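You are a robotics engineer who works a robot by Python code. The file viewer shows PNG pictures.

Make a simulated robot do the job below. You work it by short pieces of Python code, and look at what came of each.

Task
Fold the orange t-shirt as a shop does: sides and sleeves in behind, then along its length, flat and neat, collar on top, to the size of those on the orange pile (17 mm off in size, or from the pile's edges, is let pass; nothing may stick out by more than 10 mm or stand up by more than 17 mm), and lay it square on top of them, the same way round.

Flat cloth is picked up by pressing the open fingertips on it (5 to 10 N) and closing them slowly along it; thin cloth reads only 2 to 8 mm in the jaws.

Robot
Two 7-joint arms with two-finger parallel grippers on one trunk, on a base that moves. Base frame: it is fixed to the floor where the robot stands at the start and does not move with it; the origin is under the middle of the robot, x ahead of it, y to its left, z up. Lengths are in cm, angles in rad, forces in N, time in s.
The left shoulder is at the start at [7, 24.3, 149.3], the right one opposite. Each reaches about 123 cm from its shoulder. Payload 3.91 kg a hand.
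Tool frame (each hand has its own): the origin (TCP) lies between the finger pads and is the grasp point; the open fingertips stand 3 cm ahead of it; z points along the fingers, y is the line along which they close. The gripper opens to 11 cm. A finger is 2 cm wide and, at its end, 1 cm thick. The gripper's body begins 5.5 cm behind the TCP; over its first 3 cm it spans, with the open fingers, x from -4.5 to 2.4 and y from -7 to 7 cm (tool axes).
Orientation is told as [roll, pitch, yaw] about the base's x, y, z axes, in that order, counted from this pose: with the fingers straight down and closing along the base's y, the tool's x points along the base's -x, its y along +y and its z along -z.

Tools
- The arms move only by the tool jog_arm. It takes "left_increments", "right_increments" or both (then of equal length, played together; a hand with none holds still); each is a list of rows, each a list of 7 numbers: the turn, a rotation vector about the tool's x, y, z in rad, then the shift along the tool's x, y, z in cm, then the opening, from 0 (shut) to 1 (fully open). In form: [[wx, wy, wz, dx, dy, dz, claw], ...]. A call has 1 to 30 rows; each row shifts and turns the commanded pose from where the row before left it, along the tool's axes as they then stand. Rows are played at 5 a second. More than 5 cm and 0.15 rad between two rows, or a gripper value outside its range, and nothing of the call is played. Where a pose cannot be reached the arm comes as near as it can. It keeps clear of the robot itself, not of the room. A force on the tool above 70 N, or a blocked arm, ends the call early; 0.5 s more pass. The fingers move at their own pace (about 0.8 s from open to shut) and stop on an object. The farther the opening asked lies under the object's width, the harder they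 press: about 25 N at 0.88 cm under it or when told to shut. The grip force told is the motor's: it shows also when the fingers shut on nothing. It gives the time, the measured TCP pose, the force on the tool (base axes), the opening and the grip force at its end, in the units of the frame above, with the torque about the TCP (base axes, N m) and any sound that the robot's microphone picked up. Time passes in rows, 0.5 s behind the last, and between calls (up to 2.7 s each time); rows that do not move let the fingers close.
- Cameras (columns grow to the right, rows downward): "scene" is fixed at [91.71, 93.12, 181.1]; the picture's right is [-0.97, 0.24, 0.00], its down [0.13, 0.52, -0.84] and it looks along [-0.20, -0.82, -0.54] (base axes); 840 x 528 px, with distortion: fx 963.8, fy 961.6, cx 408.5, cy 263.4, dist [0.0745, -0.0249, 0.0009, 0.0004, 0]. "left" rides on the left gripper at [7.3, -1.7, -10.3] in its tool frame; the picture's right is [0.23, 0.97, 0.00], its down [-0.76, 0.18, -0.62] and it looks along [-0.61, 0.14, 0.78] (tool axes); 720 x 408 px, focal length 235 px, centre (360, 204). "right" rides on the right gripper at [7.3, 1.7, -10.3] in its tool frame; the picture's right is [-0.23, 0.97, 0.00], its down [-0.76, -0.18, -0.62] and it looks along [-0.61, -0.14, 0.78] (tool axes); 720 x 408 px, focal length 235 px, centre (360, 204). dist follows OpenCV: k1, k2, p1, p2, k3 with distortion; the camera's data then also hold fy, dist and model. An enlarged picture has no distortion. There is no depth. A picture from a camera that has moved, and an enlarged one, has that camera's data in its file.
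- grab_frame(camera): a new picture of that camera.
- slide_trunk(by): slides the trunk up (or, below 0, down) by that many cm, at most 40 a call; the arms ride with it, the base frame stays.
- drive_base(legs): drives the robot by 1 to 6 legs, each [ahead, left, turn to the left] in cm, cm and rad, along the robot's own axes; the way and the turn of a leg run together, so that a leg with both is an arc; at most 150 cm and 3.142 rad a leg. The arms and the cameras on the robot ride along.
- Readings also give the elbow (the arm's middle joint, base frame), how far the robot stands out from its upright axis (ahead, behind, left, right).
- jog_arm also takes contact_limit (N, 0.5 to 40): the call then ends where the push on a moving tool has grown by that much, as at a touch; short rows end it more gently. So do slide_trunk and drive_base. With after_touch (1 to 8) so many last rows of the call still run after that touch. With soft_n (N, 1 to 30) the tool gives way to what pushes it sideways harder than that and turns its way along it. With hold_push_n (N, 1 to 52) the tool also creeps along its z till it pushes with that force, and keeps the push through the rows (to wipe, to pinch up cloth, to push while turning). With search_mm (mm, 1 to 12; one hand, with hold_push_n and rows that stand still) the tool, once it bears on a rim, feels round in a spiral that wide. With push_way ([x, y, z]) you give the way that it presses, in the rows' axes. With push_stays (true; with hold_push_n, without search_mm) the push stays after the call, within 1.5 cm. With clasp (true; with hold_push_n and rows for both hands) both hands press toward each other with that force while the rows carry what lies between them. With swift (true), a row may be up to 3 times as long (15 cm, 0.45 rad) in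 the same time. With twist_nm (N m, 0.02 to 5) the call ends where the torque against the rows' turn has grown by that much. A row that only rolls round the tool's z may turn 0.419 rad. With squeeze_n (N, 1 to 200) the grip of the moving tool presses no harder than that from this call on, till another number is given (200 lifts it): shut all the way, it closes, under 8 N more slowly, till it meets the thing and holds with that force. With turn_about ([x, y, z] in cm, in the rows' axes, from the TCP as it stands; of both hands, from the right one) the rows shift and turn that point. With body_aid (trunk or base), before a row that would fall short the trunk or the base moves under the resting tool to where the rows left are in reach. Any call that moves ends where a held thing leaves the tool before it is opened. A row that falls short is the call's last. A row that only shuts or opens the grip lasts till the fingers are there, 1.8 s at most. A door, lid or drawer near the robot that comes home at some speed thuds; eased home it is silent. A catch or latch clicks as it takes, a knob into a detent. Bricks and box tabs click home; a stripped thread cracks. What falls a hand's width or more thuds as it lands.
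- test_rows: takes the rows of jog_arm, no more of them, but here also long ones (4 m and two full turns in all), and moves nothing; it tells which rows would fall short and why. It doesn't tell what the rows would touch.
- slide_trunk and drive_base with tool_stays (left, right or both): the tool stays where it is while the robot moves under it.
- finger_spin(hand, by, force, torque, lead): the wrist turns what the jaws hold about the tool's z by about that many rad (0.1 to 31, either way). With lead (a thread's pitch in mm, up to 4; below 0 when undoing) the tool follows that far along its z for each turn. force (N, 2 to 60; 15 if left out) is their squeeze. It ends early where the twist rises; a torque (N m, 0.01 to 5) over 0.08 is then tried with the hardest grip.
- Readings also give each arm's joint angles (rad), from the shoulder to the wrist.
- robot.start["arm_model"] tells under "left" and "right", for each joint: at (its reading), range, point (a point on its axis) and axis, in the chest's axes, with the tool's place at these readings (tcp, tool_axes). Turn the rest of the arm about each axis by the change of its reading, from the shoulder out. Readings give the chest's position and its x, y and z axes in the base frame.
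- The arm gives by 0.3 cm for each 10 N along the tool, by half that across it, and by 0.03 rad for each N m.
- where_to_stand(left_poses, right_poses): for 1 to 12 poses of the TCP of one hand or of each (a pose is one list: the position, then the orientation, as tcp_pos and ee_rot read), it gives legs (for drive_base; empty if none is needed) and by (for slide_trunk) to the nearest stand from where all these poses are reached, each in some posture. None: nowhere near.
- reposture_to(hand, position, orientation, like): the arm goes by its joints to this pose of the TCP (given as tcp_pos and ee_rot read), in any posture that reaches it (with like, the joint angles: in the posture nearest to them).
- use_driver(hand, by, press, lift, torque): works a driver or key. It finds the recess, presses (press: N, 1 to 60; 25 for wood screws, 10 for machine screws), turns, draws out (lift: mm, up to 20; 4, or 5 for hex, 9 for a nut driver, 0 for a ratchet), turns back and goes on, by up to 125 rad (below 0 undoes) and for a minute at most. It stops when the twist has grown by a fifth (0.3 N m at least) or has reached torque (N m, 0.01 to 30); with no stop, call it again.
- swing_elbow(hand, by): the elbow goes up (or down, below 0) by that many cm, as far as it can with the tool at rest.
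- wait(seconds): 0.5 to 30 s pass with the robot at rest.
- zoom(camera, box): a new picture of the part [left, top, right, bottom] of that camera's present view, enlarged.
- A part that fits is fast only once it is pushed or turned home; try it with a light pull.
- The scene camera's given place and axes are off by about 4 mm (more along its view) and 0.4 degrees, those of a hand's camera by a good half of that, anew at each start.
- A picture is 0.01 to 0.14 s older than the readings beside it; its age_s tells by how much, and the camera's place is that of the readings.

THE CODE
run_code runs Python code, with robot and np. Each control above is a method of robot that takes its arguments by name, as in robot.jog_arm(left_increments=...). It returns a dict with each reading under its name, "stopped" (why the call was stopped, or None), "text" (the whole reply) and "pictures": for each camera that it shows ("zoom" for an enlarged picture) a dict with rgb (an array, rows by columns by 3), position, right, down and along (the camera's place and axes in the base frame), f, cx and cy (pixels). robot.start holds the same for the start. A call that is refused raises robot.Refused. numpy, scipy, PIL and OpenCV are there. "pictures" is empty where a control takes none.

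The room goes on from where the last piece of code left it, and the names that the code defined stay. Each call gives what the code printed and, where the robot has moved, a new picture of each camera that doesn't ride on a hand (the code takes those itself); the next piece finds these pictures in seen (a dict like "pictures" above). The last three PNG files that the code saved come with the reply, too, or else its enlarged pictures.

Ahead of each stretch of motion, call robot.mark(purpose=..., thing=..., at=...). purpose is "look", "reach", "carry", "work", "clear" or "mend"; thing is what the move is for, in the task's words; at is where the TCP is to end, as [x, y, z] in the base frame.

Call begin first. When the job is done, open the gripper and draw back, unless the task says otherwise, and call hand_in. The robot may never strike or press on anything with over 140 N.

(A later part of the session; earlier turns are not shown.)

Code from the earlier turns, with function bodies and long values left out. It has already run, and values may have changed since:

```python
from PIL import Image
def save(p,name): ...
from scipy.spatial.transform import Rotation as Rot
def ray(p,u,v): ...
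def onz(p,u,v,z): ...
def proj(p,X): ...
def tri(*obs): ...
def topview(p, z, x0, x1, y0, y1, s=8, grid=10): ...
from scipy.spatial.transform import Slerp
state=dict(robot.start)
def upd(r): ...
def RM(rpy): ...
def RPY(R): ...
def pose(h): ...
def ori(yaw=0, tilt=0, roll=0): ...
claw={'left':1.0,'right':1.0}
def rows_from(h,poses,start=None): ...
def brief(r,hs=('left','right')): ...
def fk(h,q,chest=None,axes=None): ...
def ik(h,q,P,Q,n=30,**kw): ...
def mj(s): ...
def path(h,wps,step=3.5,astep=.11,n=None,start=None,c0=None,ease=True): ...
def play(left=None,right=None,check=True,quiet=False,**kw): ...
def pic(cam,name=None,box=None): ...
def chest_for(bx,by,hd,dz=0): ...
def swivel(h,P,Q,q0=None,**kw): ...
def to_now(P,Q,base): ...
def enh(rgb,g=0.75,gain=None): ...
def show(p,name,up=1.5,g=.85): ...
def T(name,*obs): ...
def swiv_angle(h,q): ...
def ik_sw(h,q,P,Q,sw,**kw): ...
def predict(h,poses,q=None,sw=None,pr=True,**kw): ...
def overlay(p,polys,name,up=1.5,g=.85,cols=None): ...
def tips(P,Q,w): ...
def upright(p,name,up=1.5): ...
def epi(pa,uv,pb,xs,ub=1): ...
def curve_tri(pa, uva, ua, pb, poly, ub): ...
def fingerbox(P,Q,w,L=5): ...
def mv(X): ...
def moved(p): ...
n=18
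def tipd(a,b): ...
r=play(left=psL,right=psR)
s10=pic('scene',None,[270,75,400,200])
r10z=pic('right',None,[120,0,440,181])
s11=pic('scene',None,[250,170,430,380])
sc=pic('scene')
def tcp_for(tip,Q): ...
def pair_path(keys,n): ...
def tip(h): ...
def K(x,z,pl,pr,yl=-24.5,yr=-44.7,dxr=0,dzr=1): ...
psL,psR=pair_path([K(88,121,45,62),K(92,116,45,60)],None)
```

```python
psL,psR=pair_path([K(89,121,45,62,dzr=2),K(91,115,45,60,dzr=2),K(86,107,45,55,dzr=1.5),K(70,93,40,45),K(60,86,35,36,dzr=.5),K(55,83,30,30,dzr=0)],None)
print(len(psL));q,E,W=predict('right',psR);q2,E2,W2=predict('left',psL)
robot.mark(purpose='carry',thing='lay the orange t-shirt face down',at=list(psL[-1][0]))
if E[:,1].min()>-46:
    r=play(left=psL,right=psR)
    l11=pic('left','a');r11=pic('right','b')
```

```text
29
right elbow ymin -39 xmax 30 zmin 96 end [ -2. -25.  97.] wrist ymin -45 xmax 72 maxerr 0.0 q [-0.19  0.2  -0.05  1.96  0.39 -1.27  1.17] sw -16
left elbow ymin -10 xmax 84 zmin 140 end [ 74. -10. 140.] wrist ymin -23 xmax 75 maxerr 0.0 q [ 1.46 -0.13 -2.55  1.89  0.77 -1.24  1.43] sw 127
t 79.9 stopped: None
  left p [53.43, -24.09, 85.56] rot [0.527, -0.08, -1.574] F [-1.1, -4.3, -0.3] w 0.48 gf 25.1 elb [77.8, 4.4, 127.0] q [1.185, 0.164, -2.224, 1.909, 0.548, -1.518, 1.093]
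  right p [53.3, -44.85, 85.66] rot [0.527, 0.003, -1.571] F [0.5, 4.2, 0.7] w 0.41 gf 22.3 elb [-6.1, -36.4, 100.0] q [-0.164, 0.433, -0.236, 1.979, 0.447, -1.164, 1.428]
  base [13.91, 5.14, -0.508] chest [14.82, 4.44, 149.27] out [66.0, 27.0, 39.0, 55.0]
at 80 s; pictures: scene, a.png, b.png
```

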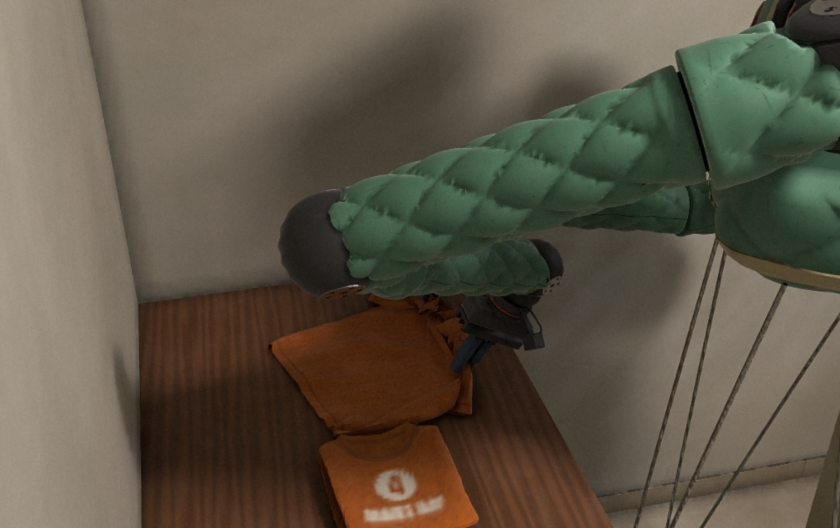

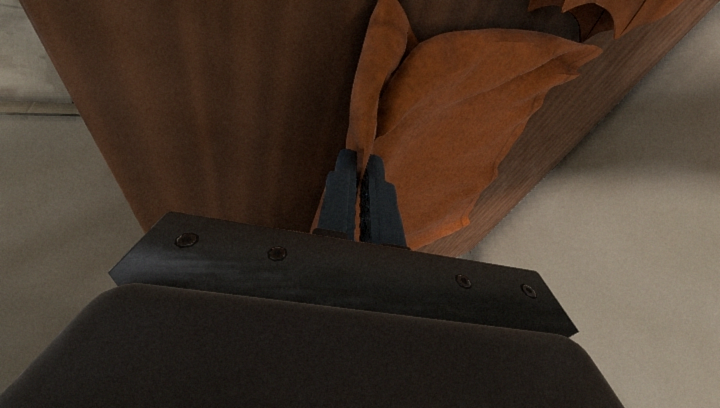

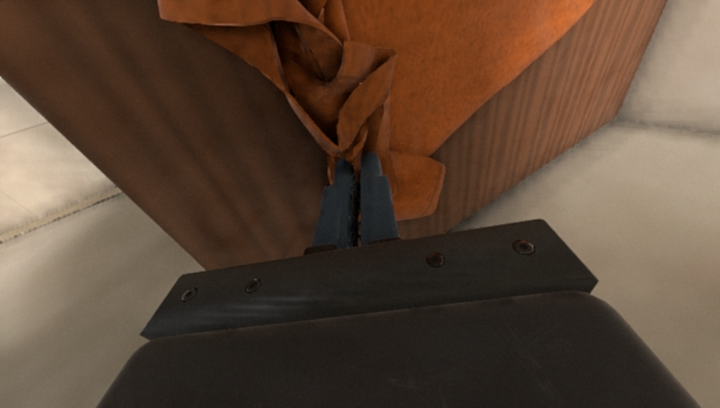

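```python
s12=pic('scene',None,[255,270,495,445]);show(s12,'a',1.3)
Image.fromarray(enh(topview(s12,80.2,42,100,-62,-4,s=14,grid=5))).save('b.png')
```

```text
at 83 s; pictures: a.png, b.png
```

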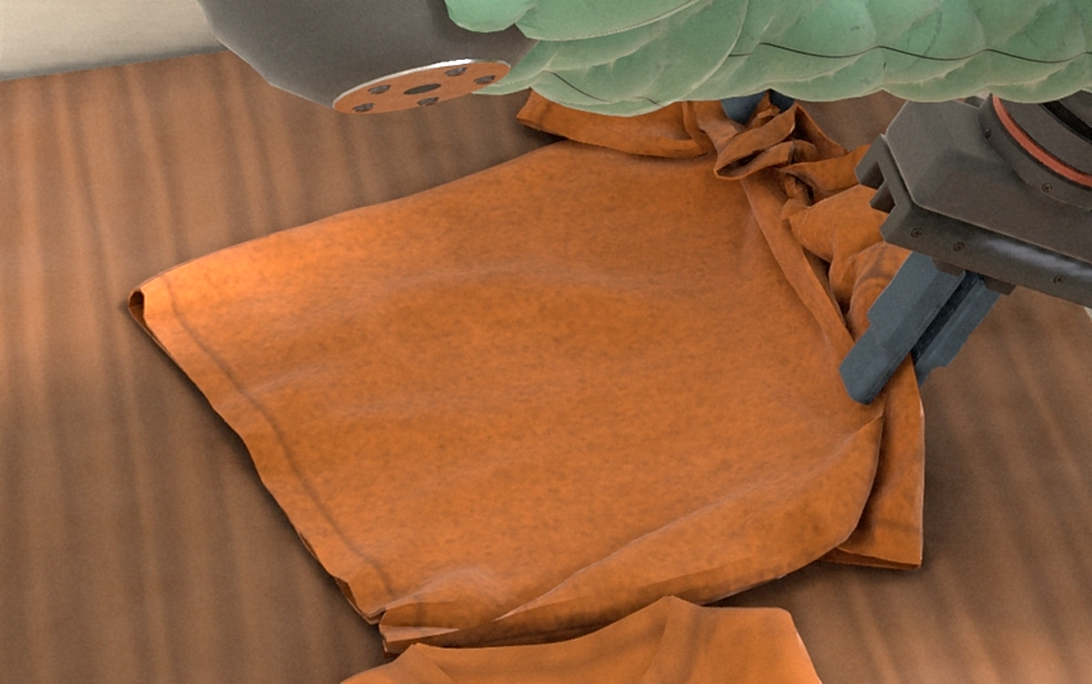

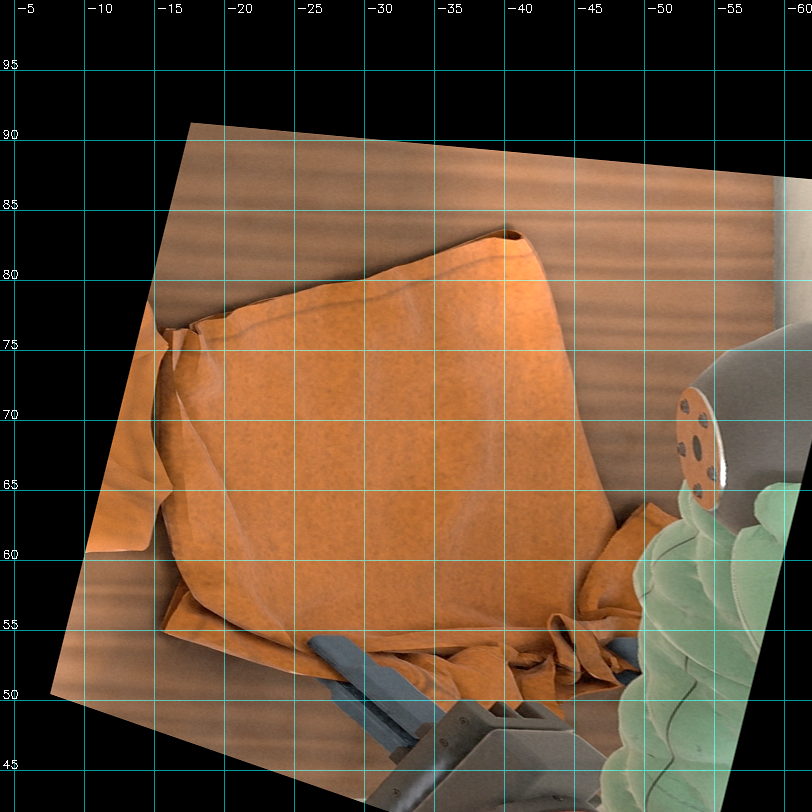

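```python
robot.mark(purpose='mend',thing='regrip the shoulders of the orange t-shirt',at=[55,-22,99])
def seq(h,keys):
    """keys: (tip,Q,claw,n) linear pieces from the present pose"""
    p,Q=pose(h);t=p+3*Q[:,2];c=claw[h];out=[]
    for t2,Q2,c2,n in keys:
        t2=t if t2 is None else np.array(t2,float);Q2=Q if Q2 is None else Q2;c2=c if c2 is None else c2
        sl=Slerp([0,1],Rot.from_matrix(np.array([Q,Q2])))
        for s in np.arange(1,n+1)/n:
            Qs=sl(s).as_matrix();out.append((tcp_for(t+(t2-t)*s,Qs),Qs,float(c+(c2-c)*s)))
        t,Q,c=t2,Q2,c2
    return out
psL=seq('left',[([55,-25.2,82],ori(-90,3,20),0,3),(None,None,.3,3),([54.5,-24.5,87],ori(-90,0,12),.4,3),([55,-22,97],ori(-90,0,5),.5,4)])
psR=seq('right',[([55,-44.3,82],ori(-90,0,20),0,3),(None,None,.3,3),([54.5,-44.5,87],ori(-90,0,15),.4,3),([55,-46,93],ori(-90,0,14),.5,4)])
q,E,W=predict('right',psR);predict('left',psL)
r=play(left=psL,right=psR)
l12=pic('left','a');r12=pic('right','b')
```

```text
right elbow ymin -42 xmax 2 zmin 100 end [  2. -42. 101.] wrist ymin -46 xmax 50 maxerr 0.0 q [ 0.03  0.47 -0.27  2.05  0.5  -1.67  1.53] sw -33
left elbow ymin 5 xmax 84 zmin 127 end [ 84.  13. 137.] wrist ymin -25 xmax 53 maxerr 0.0 q [ 1.36  0.37 -2.02  2.1   1.05 -1.3   0.81] sw 97
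t 92.2 stopped: None
  left p [54.89, -21.83, 99.94] rot [0.087, 0.0, -1.567] F [-0.6, -0.4, 0.0] w 5.5 gf 0.0 elb [83.9, 13.5, 136.9] q [1.358, 0.379, -2.023, 2.122, 1.031, -1.309, 0.827]
  right p [54.49, -45.91, 96.02] rot [0.241, -0.004, -1.574] F [-0.2, 0.0, 0.2] w 5.52 gf 0.1 elb [1.6, -41.5, 100.3] q [0.021, 0.45, -0.264, 2.077, 0.476, -1.689, 1.531]
  base [13.91, 5.14, -0.508] chest [15.03, 4.48, 149.26] out [67.0, 27.0, 50.0, 56.0]
at 92 s; pictures: scene, a.png, b.png
```

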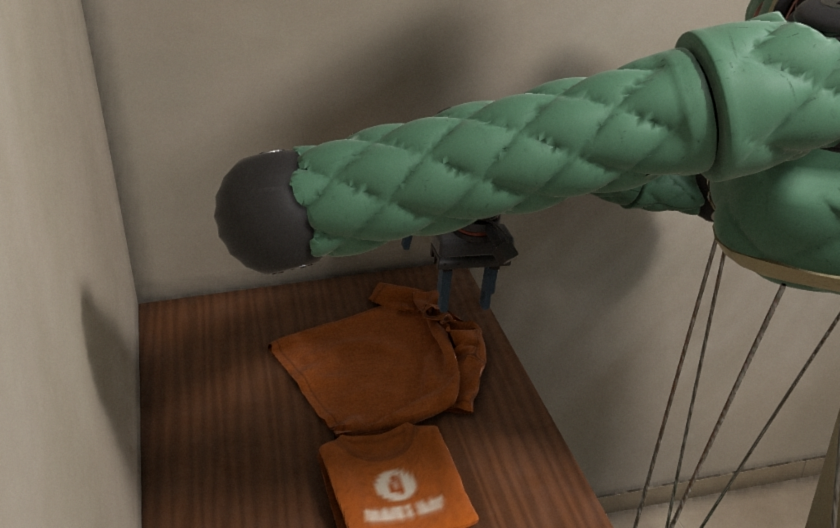

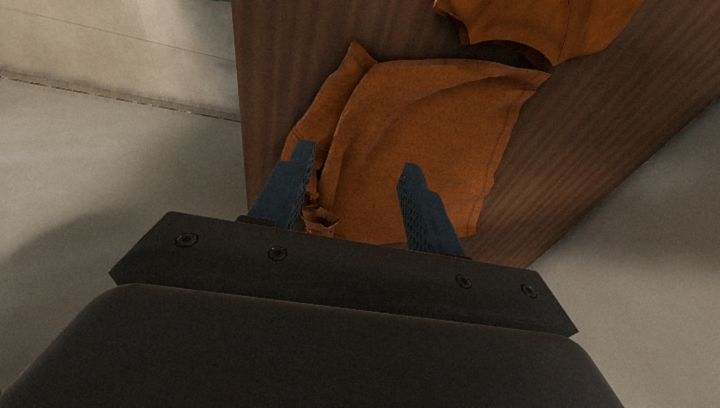

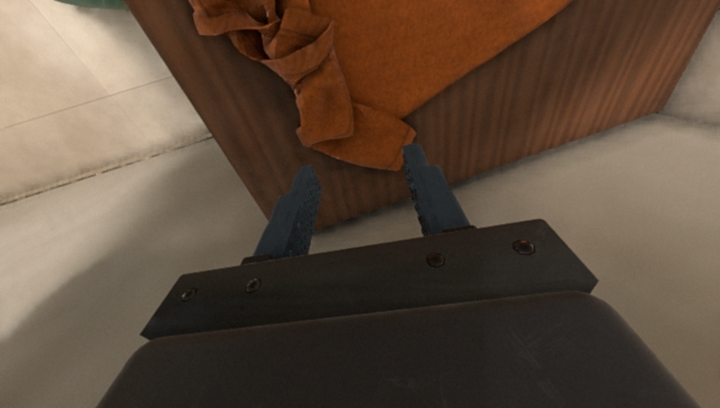

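```python
s13=pic('scene',None,[355,275,505,425]);show(s13,'a',1.7)
r13=pic('right',None,[170,0,430,175]);show(r13,'b',1.7)
l13=pic('left',None,[240,30,420,240]);show(l13,'c',2)
```

```text
at 92 s; pictures: a.png, b.png, c.png
```

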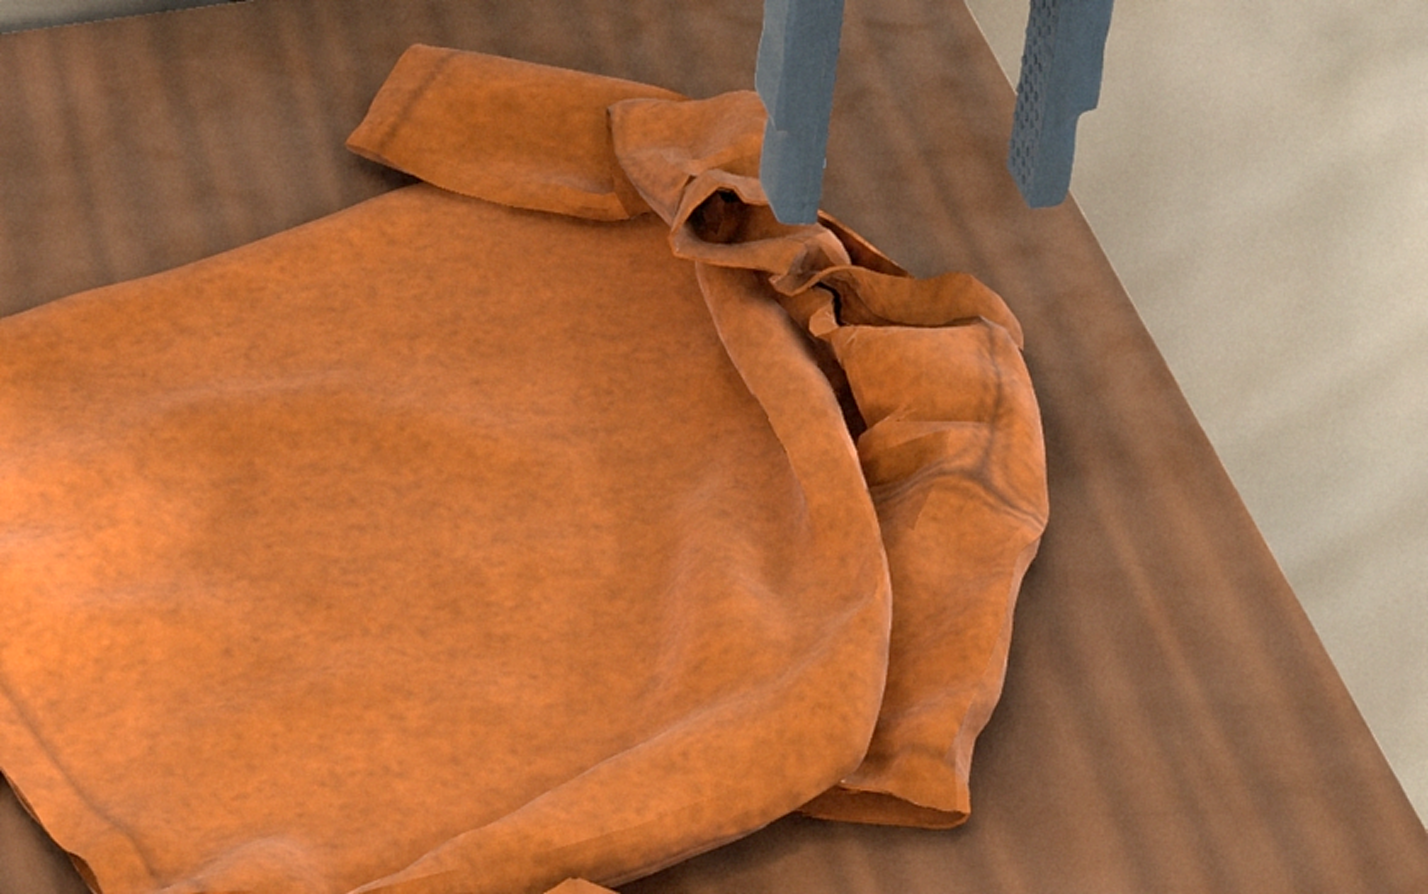

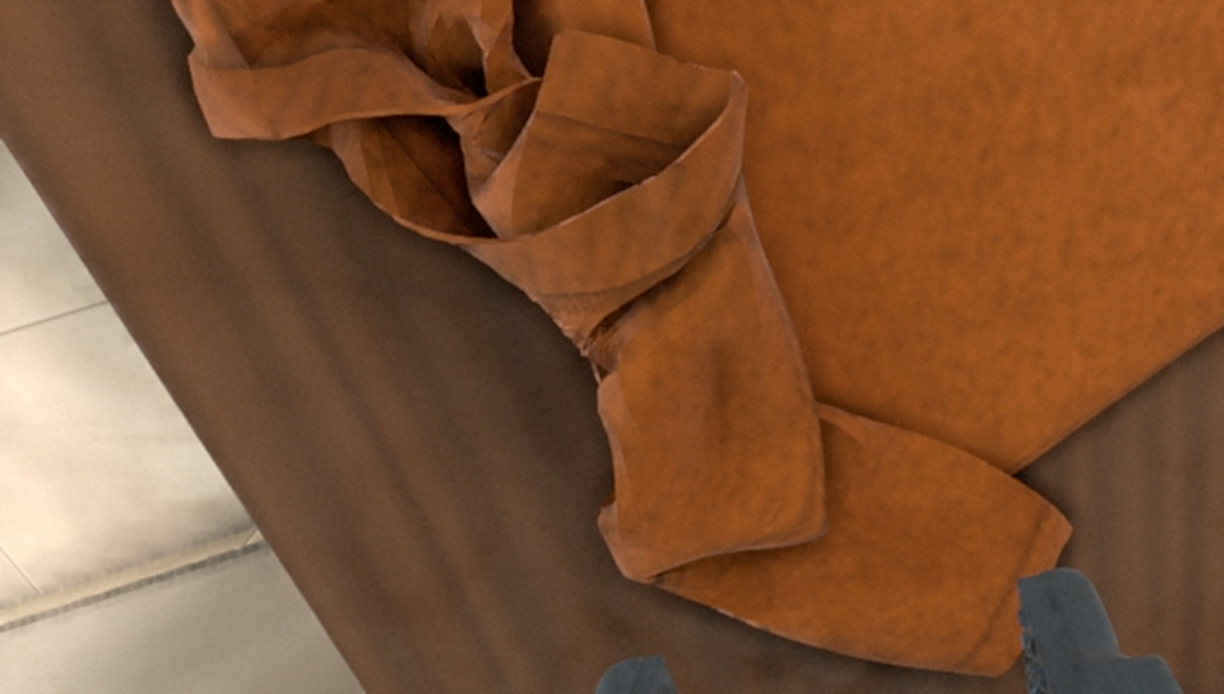

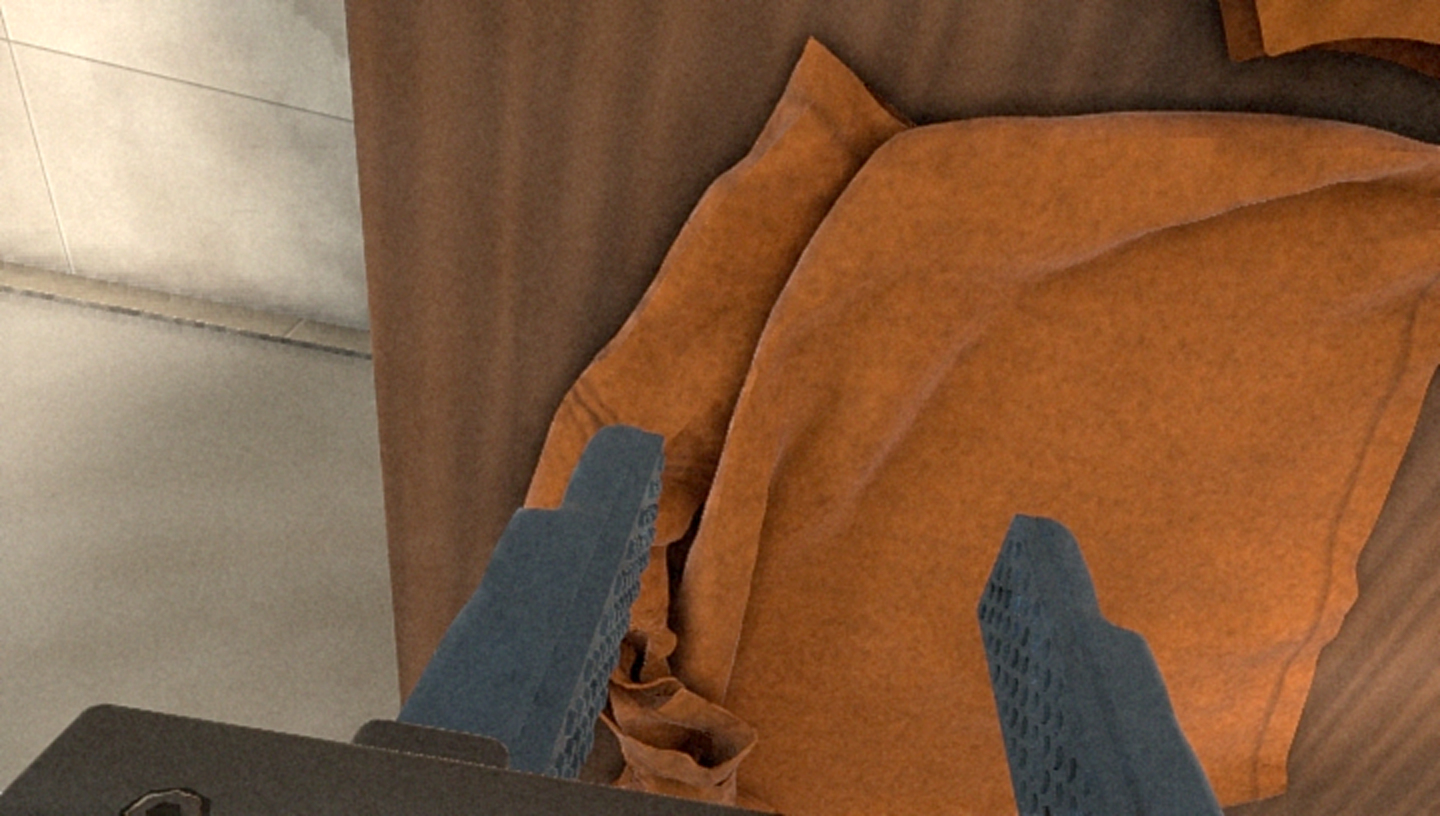

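```python
a,b,c=1.7,1.7,2
T('shA outer',(r13,822/b,530/b),(s13,612/a,110/a))
T('collar A',(r13,740/b,72/b),(s13,672/a,250/a))
T('collar A',(r13,740/b,72/b),(l13,755/c,735/c))
T('collar 2',(r13,558/b,33/b),(s13,772/a,280/a))
T('cuffA1',(r13,1072/b,527/b),(s13,347/a,147/a))
T('cuffA2',(r13,1005/b,675/b),(s13,415/a,45/a))
T('slv root',(r13,820/b,402/b),(s13,625/a,218/a))
T('flap corner',(r13,640/b,582/b),(s13,740/a,92/a))
T('collarB',(r13,190/b,55/b),(s13,1020/a,335/a))
T('shB',(l13,580/c,390/c),(s13,1040/a,525/a))
T('cuffB',(l13,811/c,37/c),(s13,968/a,820/a))
Image.fromarray(enh(topview(r13,81.5,44,68,-56,-30,s=36,grid=2))).save('a.png')
Image.fromarray(enh(topview(s13,81,44,68,-56,-12,s=28,grid=2))).save('b.png')
```

```text
shA outer [ 56.4 -47.8  82.2] [0.28 0.28]
collar A [ 57.  -38.2  83.7] [0.23 0.23]
collar A [ 57.1 -38.3  84.1] [0.01 0.01]
collar 2 [ 54.1 -37.   82.9] [0.03 0.03]
cuffA1 [ 64.1 -50.9  80.2] [0.36 0.36]
cuffA2 [ 61.1 -54.6  81.1] [0.35 0.35]
slv root [ 57.1 -45.   80.3] [0.67 0.67]
flap corner [ 51.8 -48.   81.9] [0.21 0.21]
collarB [ 47.1 -35.6  80.6] [0.17 0.17]
shB [ 49.2 -27.2  80.5] [0.26 0.26]
cuffB [ 54.6 -16.4  80. ] [0.22 0.22]
at 92 s; pictures: a.png, b.png
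```

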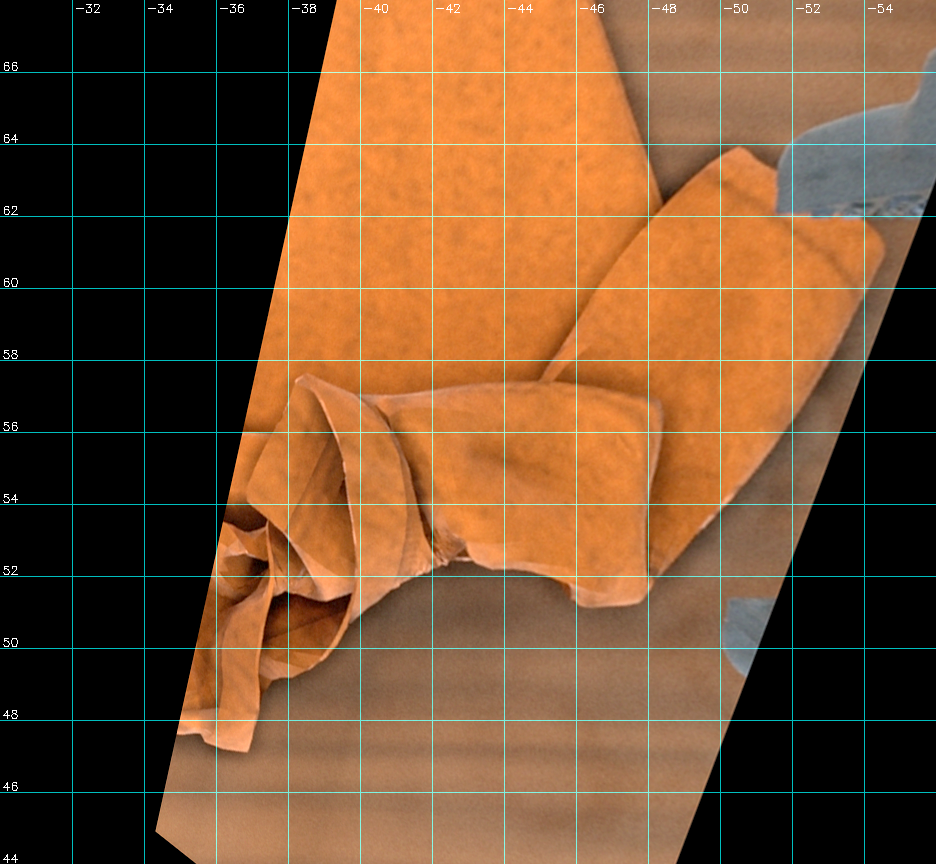

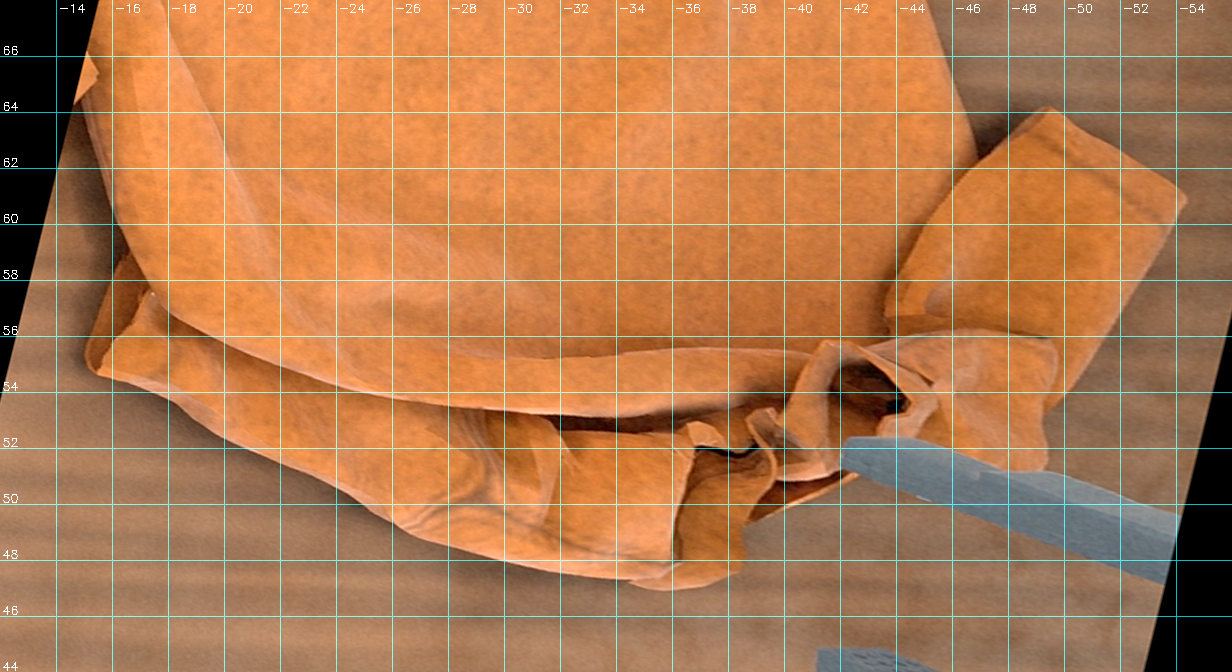

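```python
QL=ori(-104,0,0);QR=ori(-92,0,-2)
tL=np.array([49.6,-27.3,81.6]);tR=np.array([56.3,-46.7,83.2])
psL=seq('left',[(tL+[0,0,4],QL,.41,5),(tL,QL,.41,3)]);psR=seq('right',[(tR+[0,0,3],ori(-92,0,2),.4,5),(tR,QR,.4,3)])
q,E,W=predict('right',psR);predict('left',psL)
robot.mark(purpose='reach',thing='shoulders of the orange t-shirt',at=list(psL[-1][0]))
r=play(left=psL,right=psR)
l14=pic('left',None,[200,60,520,241]);overlay(l14,tips(tcp_for([49.6,-27.3,80.3],QL),QL,4.5),'a')
r14=pic('right',None,[200,60,520,241]);overlay(r14,tips(tcp_for([56.3,-46.7,81.3],QR),QR,4.4),'b')
```

```text
right elbow ymin -42 xmax 8 zmin 100 end [  8. -41. 100.] wrist ymin -47 xmax 57 maxerr 0.0 q [ 0.13  0.4  -0.37  1.79  0.43 -1.78  1.53] sw -31
left elbow ymin 5 xmax 83 zmin 128 end [ 79.   5. 128.] wrist ymin -27 xmax 53 maxerr 0.0 q [ 1.2   0.19 -2.13  1.81  1.01 -1.1   0.56] sw 97
t 94.3 stopped: None
  left p [49.52, -27.34, 84.6] rot [-0.002, -0.003, -1.815] F [-0.7, -0.4, 0.0] w 4.49 gf 0.1 elb [78.6, 6.3, 127.2] q [1.182, 0.206, -2.11, 1.831, 0.979, -1.126, 0.56]
  right p [56.43, -46.79, 86.14] rot [-0.035, 0.004, -1.601] F [-0.2, -0.1, 0.2] w 4.42 gf 0.1 elb [7.0, -41.6, 99.8] q [0.119, 0.405, -0.374, 1.812, 0.426, -1.785, 1.536]
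  base [13.91, 5.14, -0.508] chest [15.04, 4.34, 149.23] out [69.0, 27.0, 40.0, 54.0]
at 95 s; pictures: scene, a.png, b.png
```

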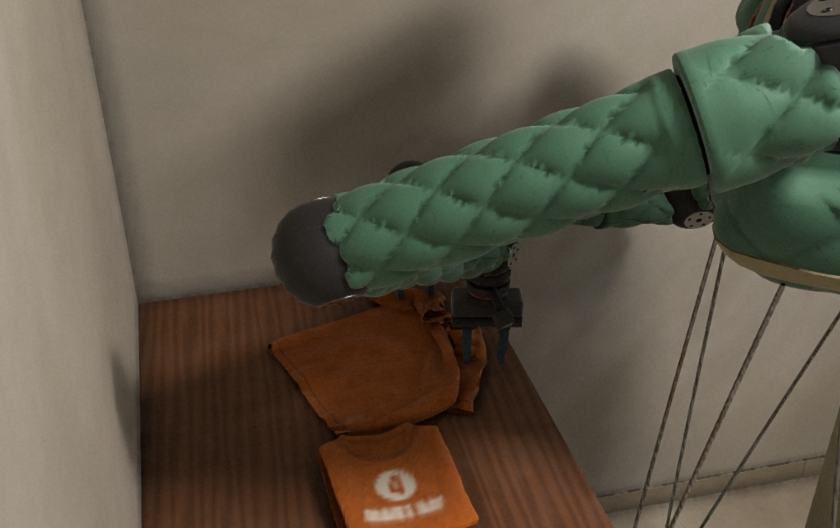

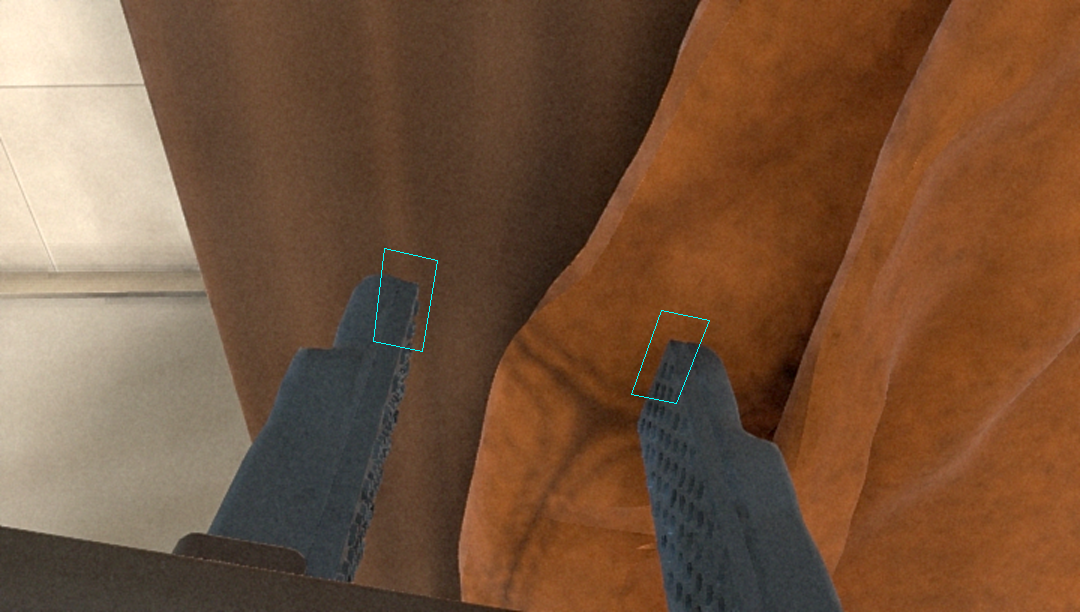

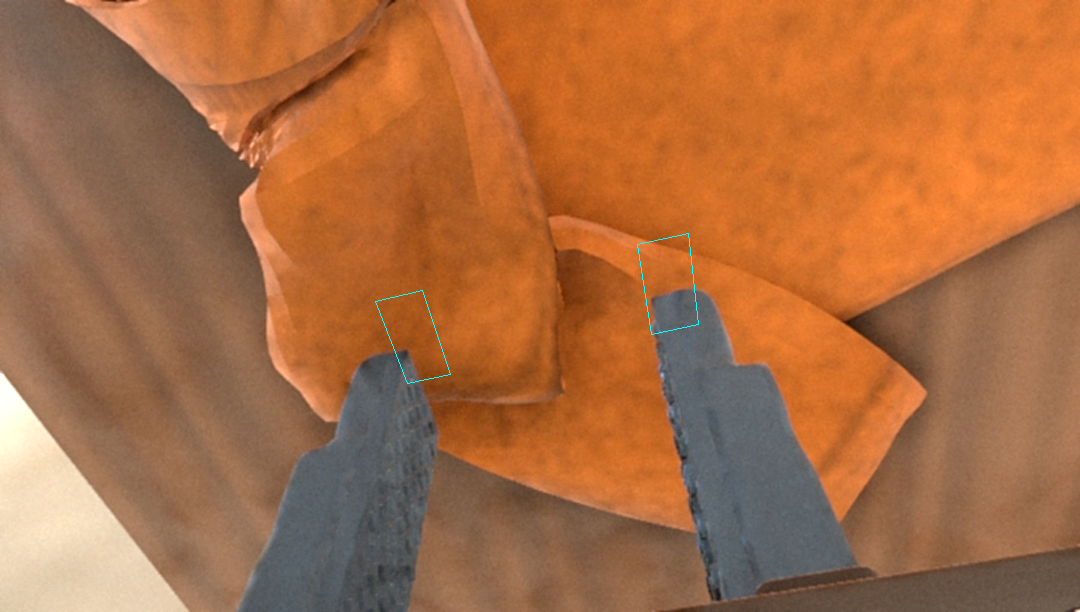

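```python
def pinch(hands,F=6,settle=6,n=7):
    a={}
    for h in hands:
        c=claw[h]
        a[h+'_increments']=[[0,0,0,0,0,0,c]]*settle+[[0,0,0,0,0,0,float(x)] for x in np.linspace(c,0,n+1)[1:]]+[[0,0,0,0,0,0,0]]*3
    r=upd(robot.jog_arm(**a,hold_push_n=F))
    for h in hands: claw[h]=0
    brief(r,hands);print([tip(h).round(2) for h in hands]);return r
robot.mark(purpose='work',thing='pinch the shoulders of the orange t-shirt',at=[49.6,-27.3,83.4])
r=pinch(['left','right'],settle=8)
l14=pic('left',None,[200,60,520,241]);show(l14,'a');r14=pic('right',None,[200,60,520,241]);show(r14,'b')
```

```text
t 104.9 stopped: None
  left p [49.53, -27.35, 83.28] rot [-0.002, 0.0, -1.817] F [-0.1, 0.5, 5.7] w 0.24 gf 20.4 elb [78.2, 6.2, 126.3] q [1.164, 0.201, -2.112, 1.805, 0.972, -1.119, 0.548]
  right p [56.25, -46.79, 83.69] rot [-0.033, 0.002, -1.602] F [-0.9, 0.4, 6.5] w 0.72 gf 3.5 elb [6.7, -41.0, 99.6] q [0.108, 0.4, -0.379, 1.772, 0.41, -1.738, 1.524]
  base [13.91, 5.14, -0.508] chest [14.94, 4.47, 149.23] out [68.0, 27.0, 40.0, 53.0]
[array([ 49.52, -27.35,  80.28]), array([ 56.15, -46.78,  80.69])]
at 105 s; pictures: scene, a.png, b.png
```

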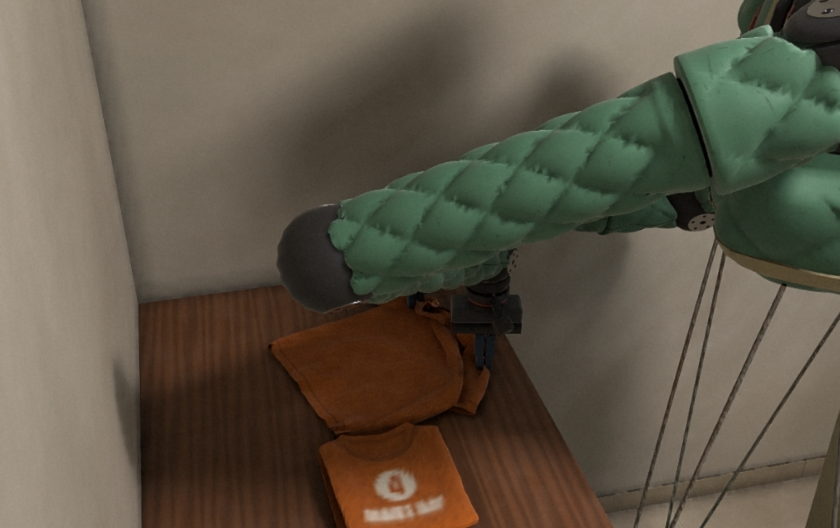

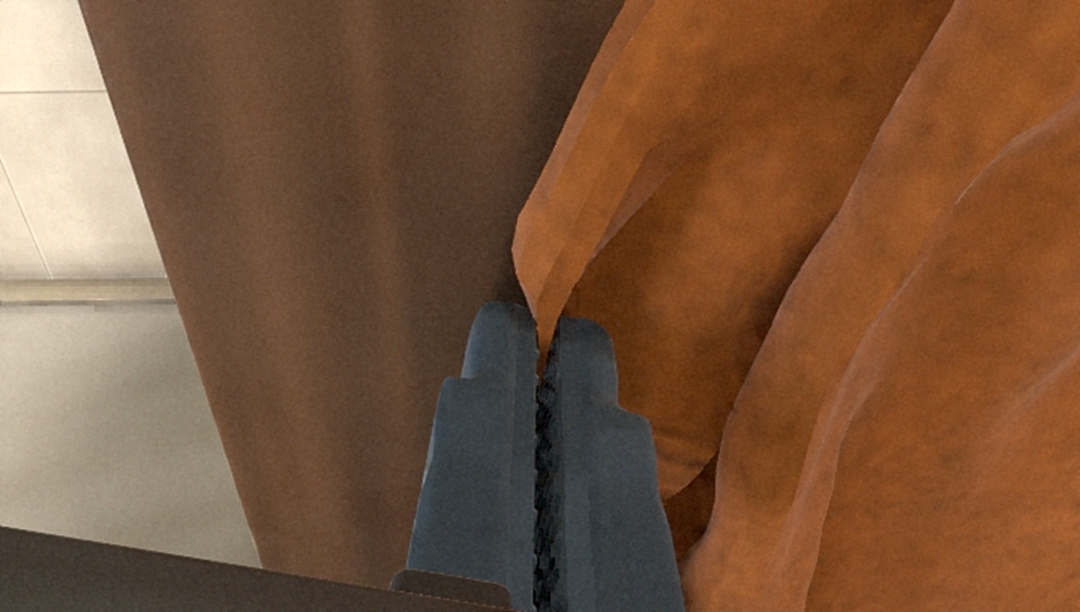

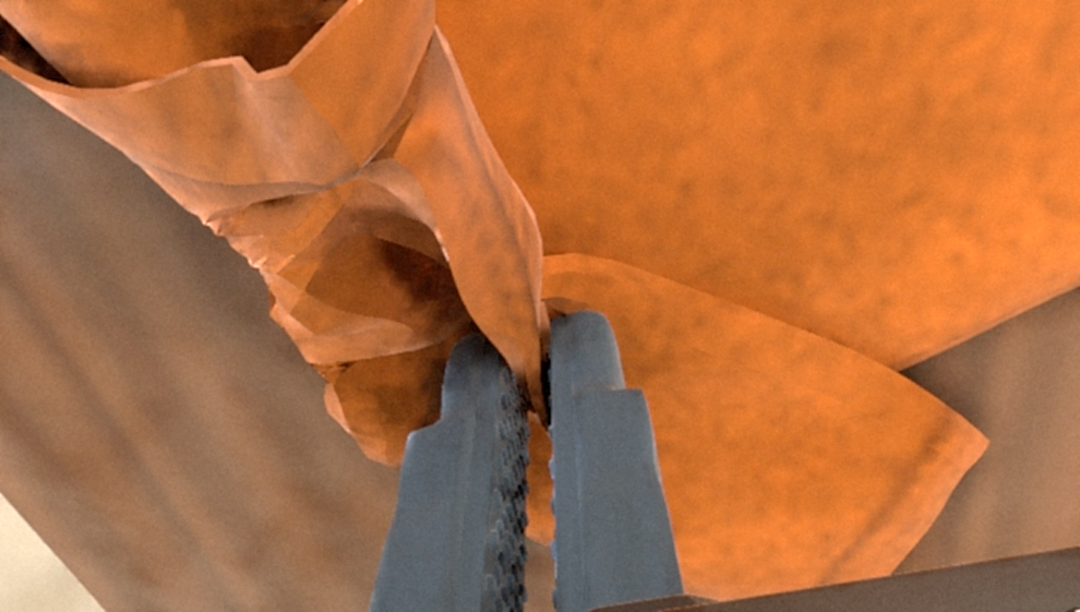

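```python
robot.mark(purpose='work',thing='spread the orange t-shirt by its shoulders',at=[52,-21,91])
psL=seq('left',[(None,None,0,2),([50.5,-26.5,85],ori(-98,0,8),0,3),([53,-21.5,89],ori(-90,0,15),0,7)])
psR=seq('right',[(None,None,0,2),([55,-46.7,85],ori(-92,0,8),0,3),([53,-48,89],ori(-90,0,15),0,7)])
r=play(left=psL[:5],right=psR[:5])
psL=seq('left',[([53,-21.5,89],ori(-90,0,15),0,8)]);psR=seq('right',[([53,-48,89],ori(-90,0,15),0,8)])
r=play(left=psL,right=psR,contact_limit=6)
print(tip('left'),tip('right'))
l15=pic('left','a');r15=pic('right','b')
```

```text
t 106.4 stopped: None
  left p [50.06, -26.4, 87.74] rot [0.14, -0.002, -1.712] F [-0.5, -0.2, 0.1] w 0.24 gf 20.7 elb [79.1, 6.2, 128.4] q [1.206, 0.209, -2.107, 1.915, 0.864, -1.262, 0.763]
  right p [54.6, -46.58, 87.83] rot [0.133, 0.002, -1.608] F [0.1, 0.1, 0.2] w 0.36 gf 25.0 elb [2.3, -40.5, 99.8] q [0.026, 0.428, -0.311, 1.92, 0.428, -1.649, 1.529]
  base [13.91, 5.14, -0.508] chest [14.89, 4.39, 149.24] out [66.0, 27.0, 41.0, 55.0]
t 109.8 stopped: None
  left p [52.21, -21.5, 91.91] rot [0.264, 0.002, -1.571] F [-1.1, -0.9, 0.0] w 0.24 gf 21.2 elb [81.0, 9.4, 130.6] q [1.244, 0.279, -2.117, 2.051, 0.792, -1.415, 0.956]
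  right p [52.24, -48.02, 91.85] rot [0.265, 0.002, -1.569] F [0.0, 0.8, 0.2] w 0.36 gf 24.8 elb [-2.0, -41.2, 100.9] q [-0.047, 0.478, -0.23, 2.033, 0.492, -1.566, 1.478]
  base [13.91, 5.14, -0.508] chest [14.92, 4.42, 149.3] out [67.0, 27.0, 45.0, 58.0]
[ 52.9928333  -21.49436732  89.01394401] [ 53.02571614 -48.01279804  88.95472829]
at 110 s; pictures: scene, a.png, b.png
```

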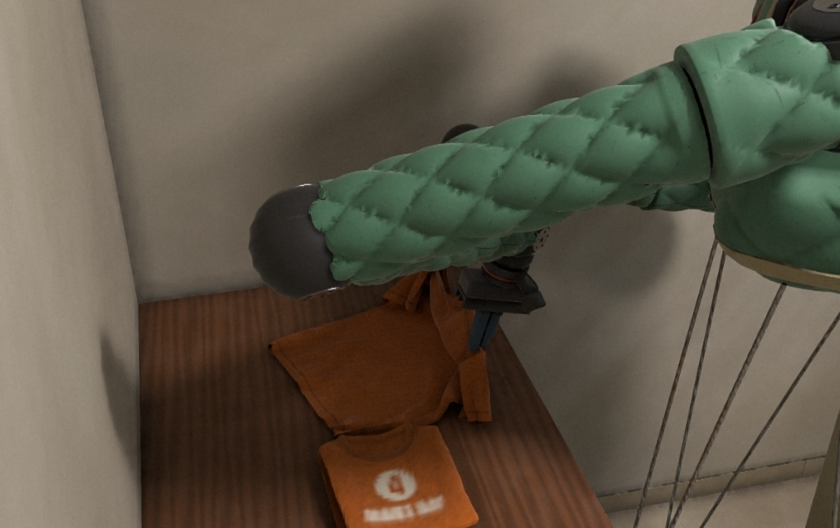

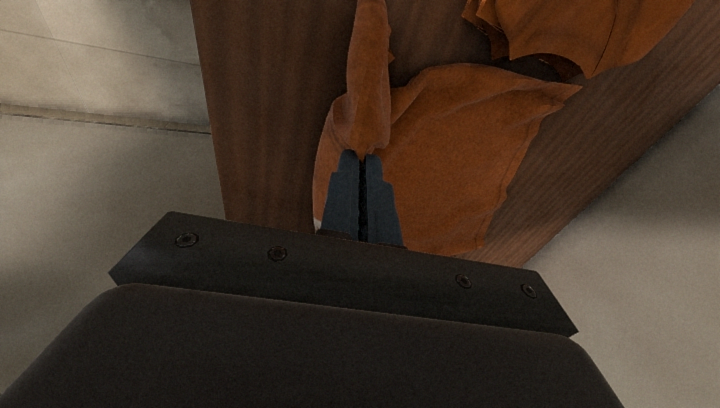

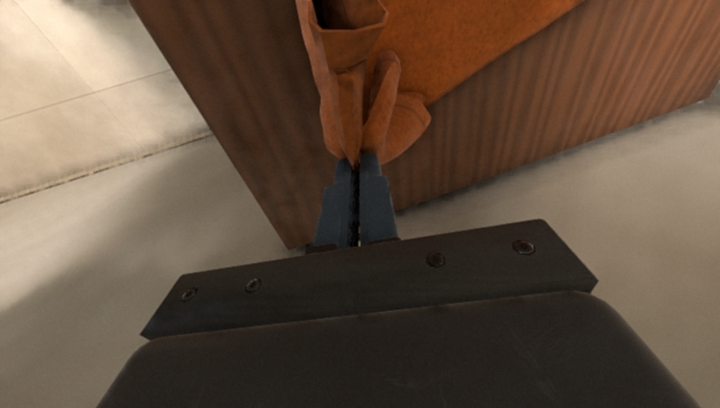

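```python
r15z=pic('right',None,[220,0,500,180]);show(r15z,'a')
s15=pic('scene',None,[365,260,515,430]);show(s15,'b',1.5)
```

```text
at 110 s; pictures: a.png, b.png
```

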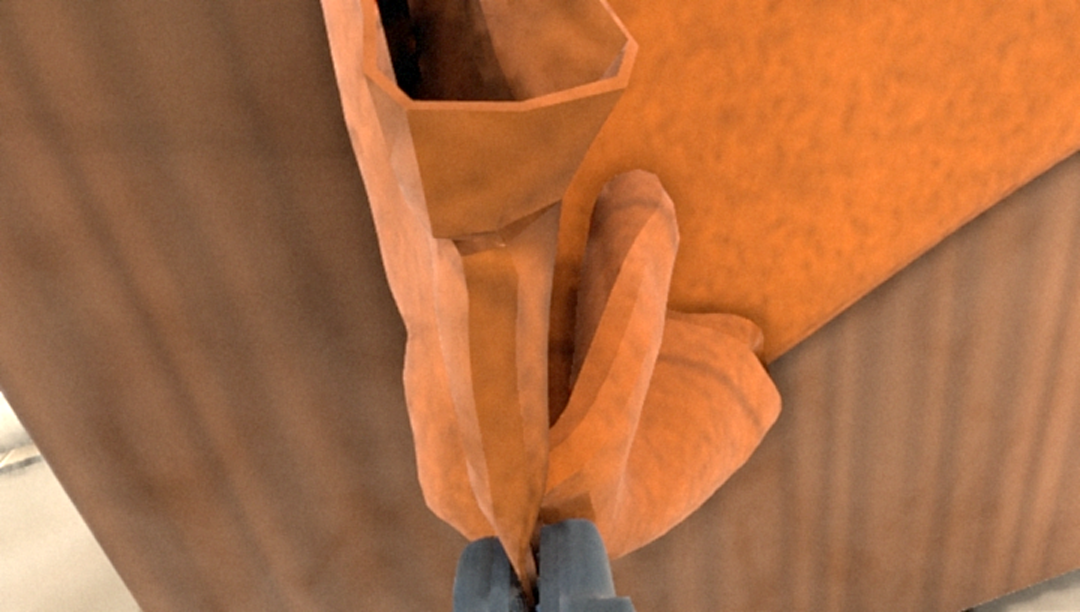

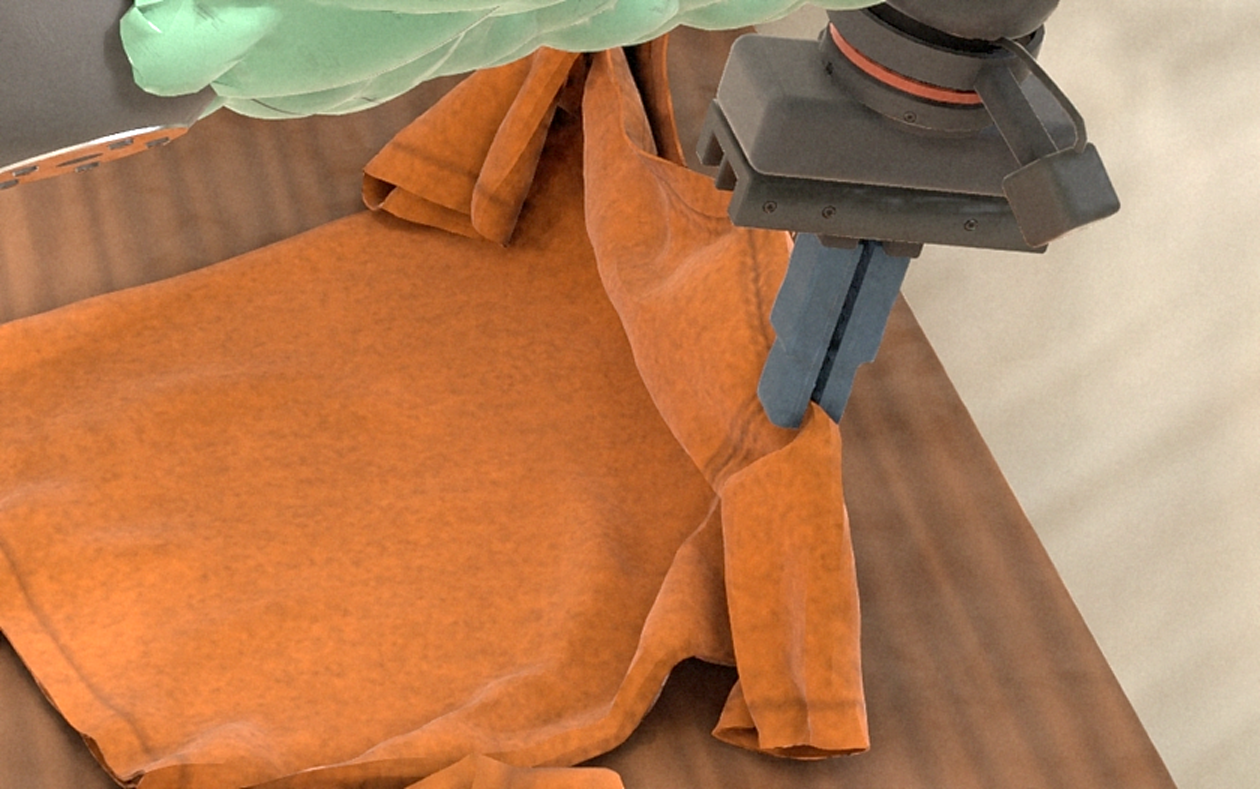

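```python
def K2(x,z,pl,pr,yl=-21.3,yr=-48.1,dzr=0,dxr=0): return ([x,yl,z],ori(-90,0,pl),[x+dxr,yr,z+dzr],ori(-90,0,pr))
psL,psR=pair_path([K2(62,102,30,38),K2(76,116,40,52),K2(88,123,42,56)],None)
print(len(psL));q,E,W=predict('right',psR);q2,E2,W2=predict('left',psL)
robot.mark(purpose='work',thing='hang the orange t-shirt out by its shoulders',at=list(psL[-1][0]))
if E[:,1].min()>-51:
    r=play(left=psL,right=psR)
    l16=pic('left','a');r16=pic('right','b')
```

```text
19
right elbow ymin -52 xmax 27 zmin 101 end [ 27. -52. 110.] wrist ymin -48 xmax 70 maxerr 0.0 q [ 0.61  0.41 -0.47  1.84  0.59 -1.18  1.71] sw -34
left elbow ymin 10 xmax 86 zmin 131 end [ 86.  26. 148.] wrist ymin -22 xmax 73 maxerr 0.0 q [ 1.55  0.63 -1.75  2.03  0.78 -1.67  0.36] sw 95
at 110 s; pictures: none, as the robot has not moved
```

```python
r=upd(robot.swing_elbow(hand='right',by=-4));brief(r,['right']);print(swiv_angle('right',state['right_joint angles']))
psL,psR=pair_path([K2(62,102,30,42),K2(76,116,42,56),K2(88,123,46,58)],None)
q,E,W=predict('right',psR)
if E[:,1].min()>-46:
    r=play(left=psL,right=psR)
    l16=pic('left','a');r16=pic('right','b')
```

```text
t 111.3 stopped: None
  right p [52.24, -48.05, 91.89] rot [0.262, -0.003, -1.569] F [0.0, 1.0, 0.4] w 0.36 gf 25.2 elb [0.9, -32.4, 97.3] q [-0.079, 0.286, -0.08, 2.033, 0.367, -1.655, 1.286]
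  base [13.91, 5.14, -0.508] chest [14.95, 4.48, 149.32] out [67.0, 27.0, 44.0, 47.0]
-20.847289061623023
right elbow ymin -44 xmax 29 zmin 97 end [ 29. -44. 106.] wrist ymin -48 xmax 69 maxerr 0.0 q [ 0.53  0.24 -0.29  1.84  0.51 -1.24  1.52] sw -21
t 116.4 stopped: None
  left p [85.92, -21.14, 125.04] rot [0.803, 0.0, -1.566] F [-1.6, -0.7, 0.2] w 0.24 gf 20.7 elb [85.4, 22.9, 159.0] q [1.812, 0.555, -2.063, 2.073, 0.85, -1.553, 0.574]
  right p [85.41, -48.2, 124.64] rot [1.012, -0.003, -1.574] F [-1.3, 0.7, 0.5] w 0.36 gf 24.7 elb [32.4, -34.2, 103.0] q [0.475, 0.031, -0.106, 1.883, 0.403, -1.365, 1.318]
  base [13.91, 5.14, -0.508] chest [15.5, 4.57, 149.31] out [91.0, 27.0, 59.0, 32.0]
at 117 s; pictures: scene, a.png, b.png
```

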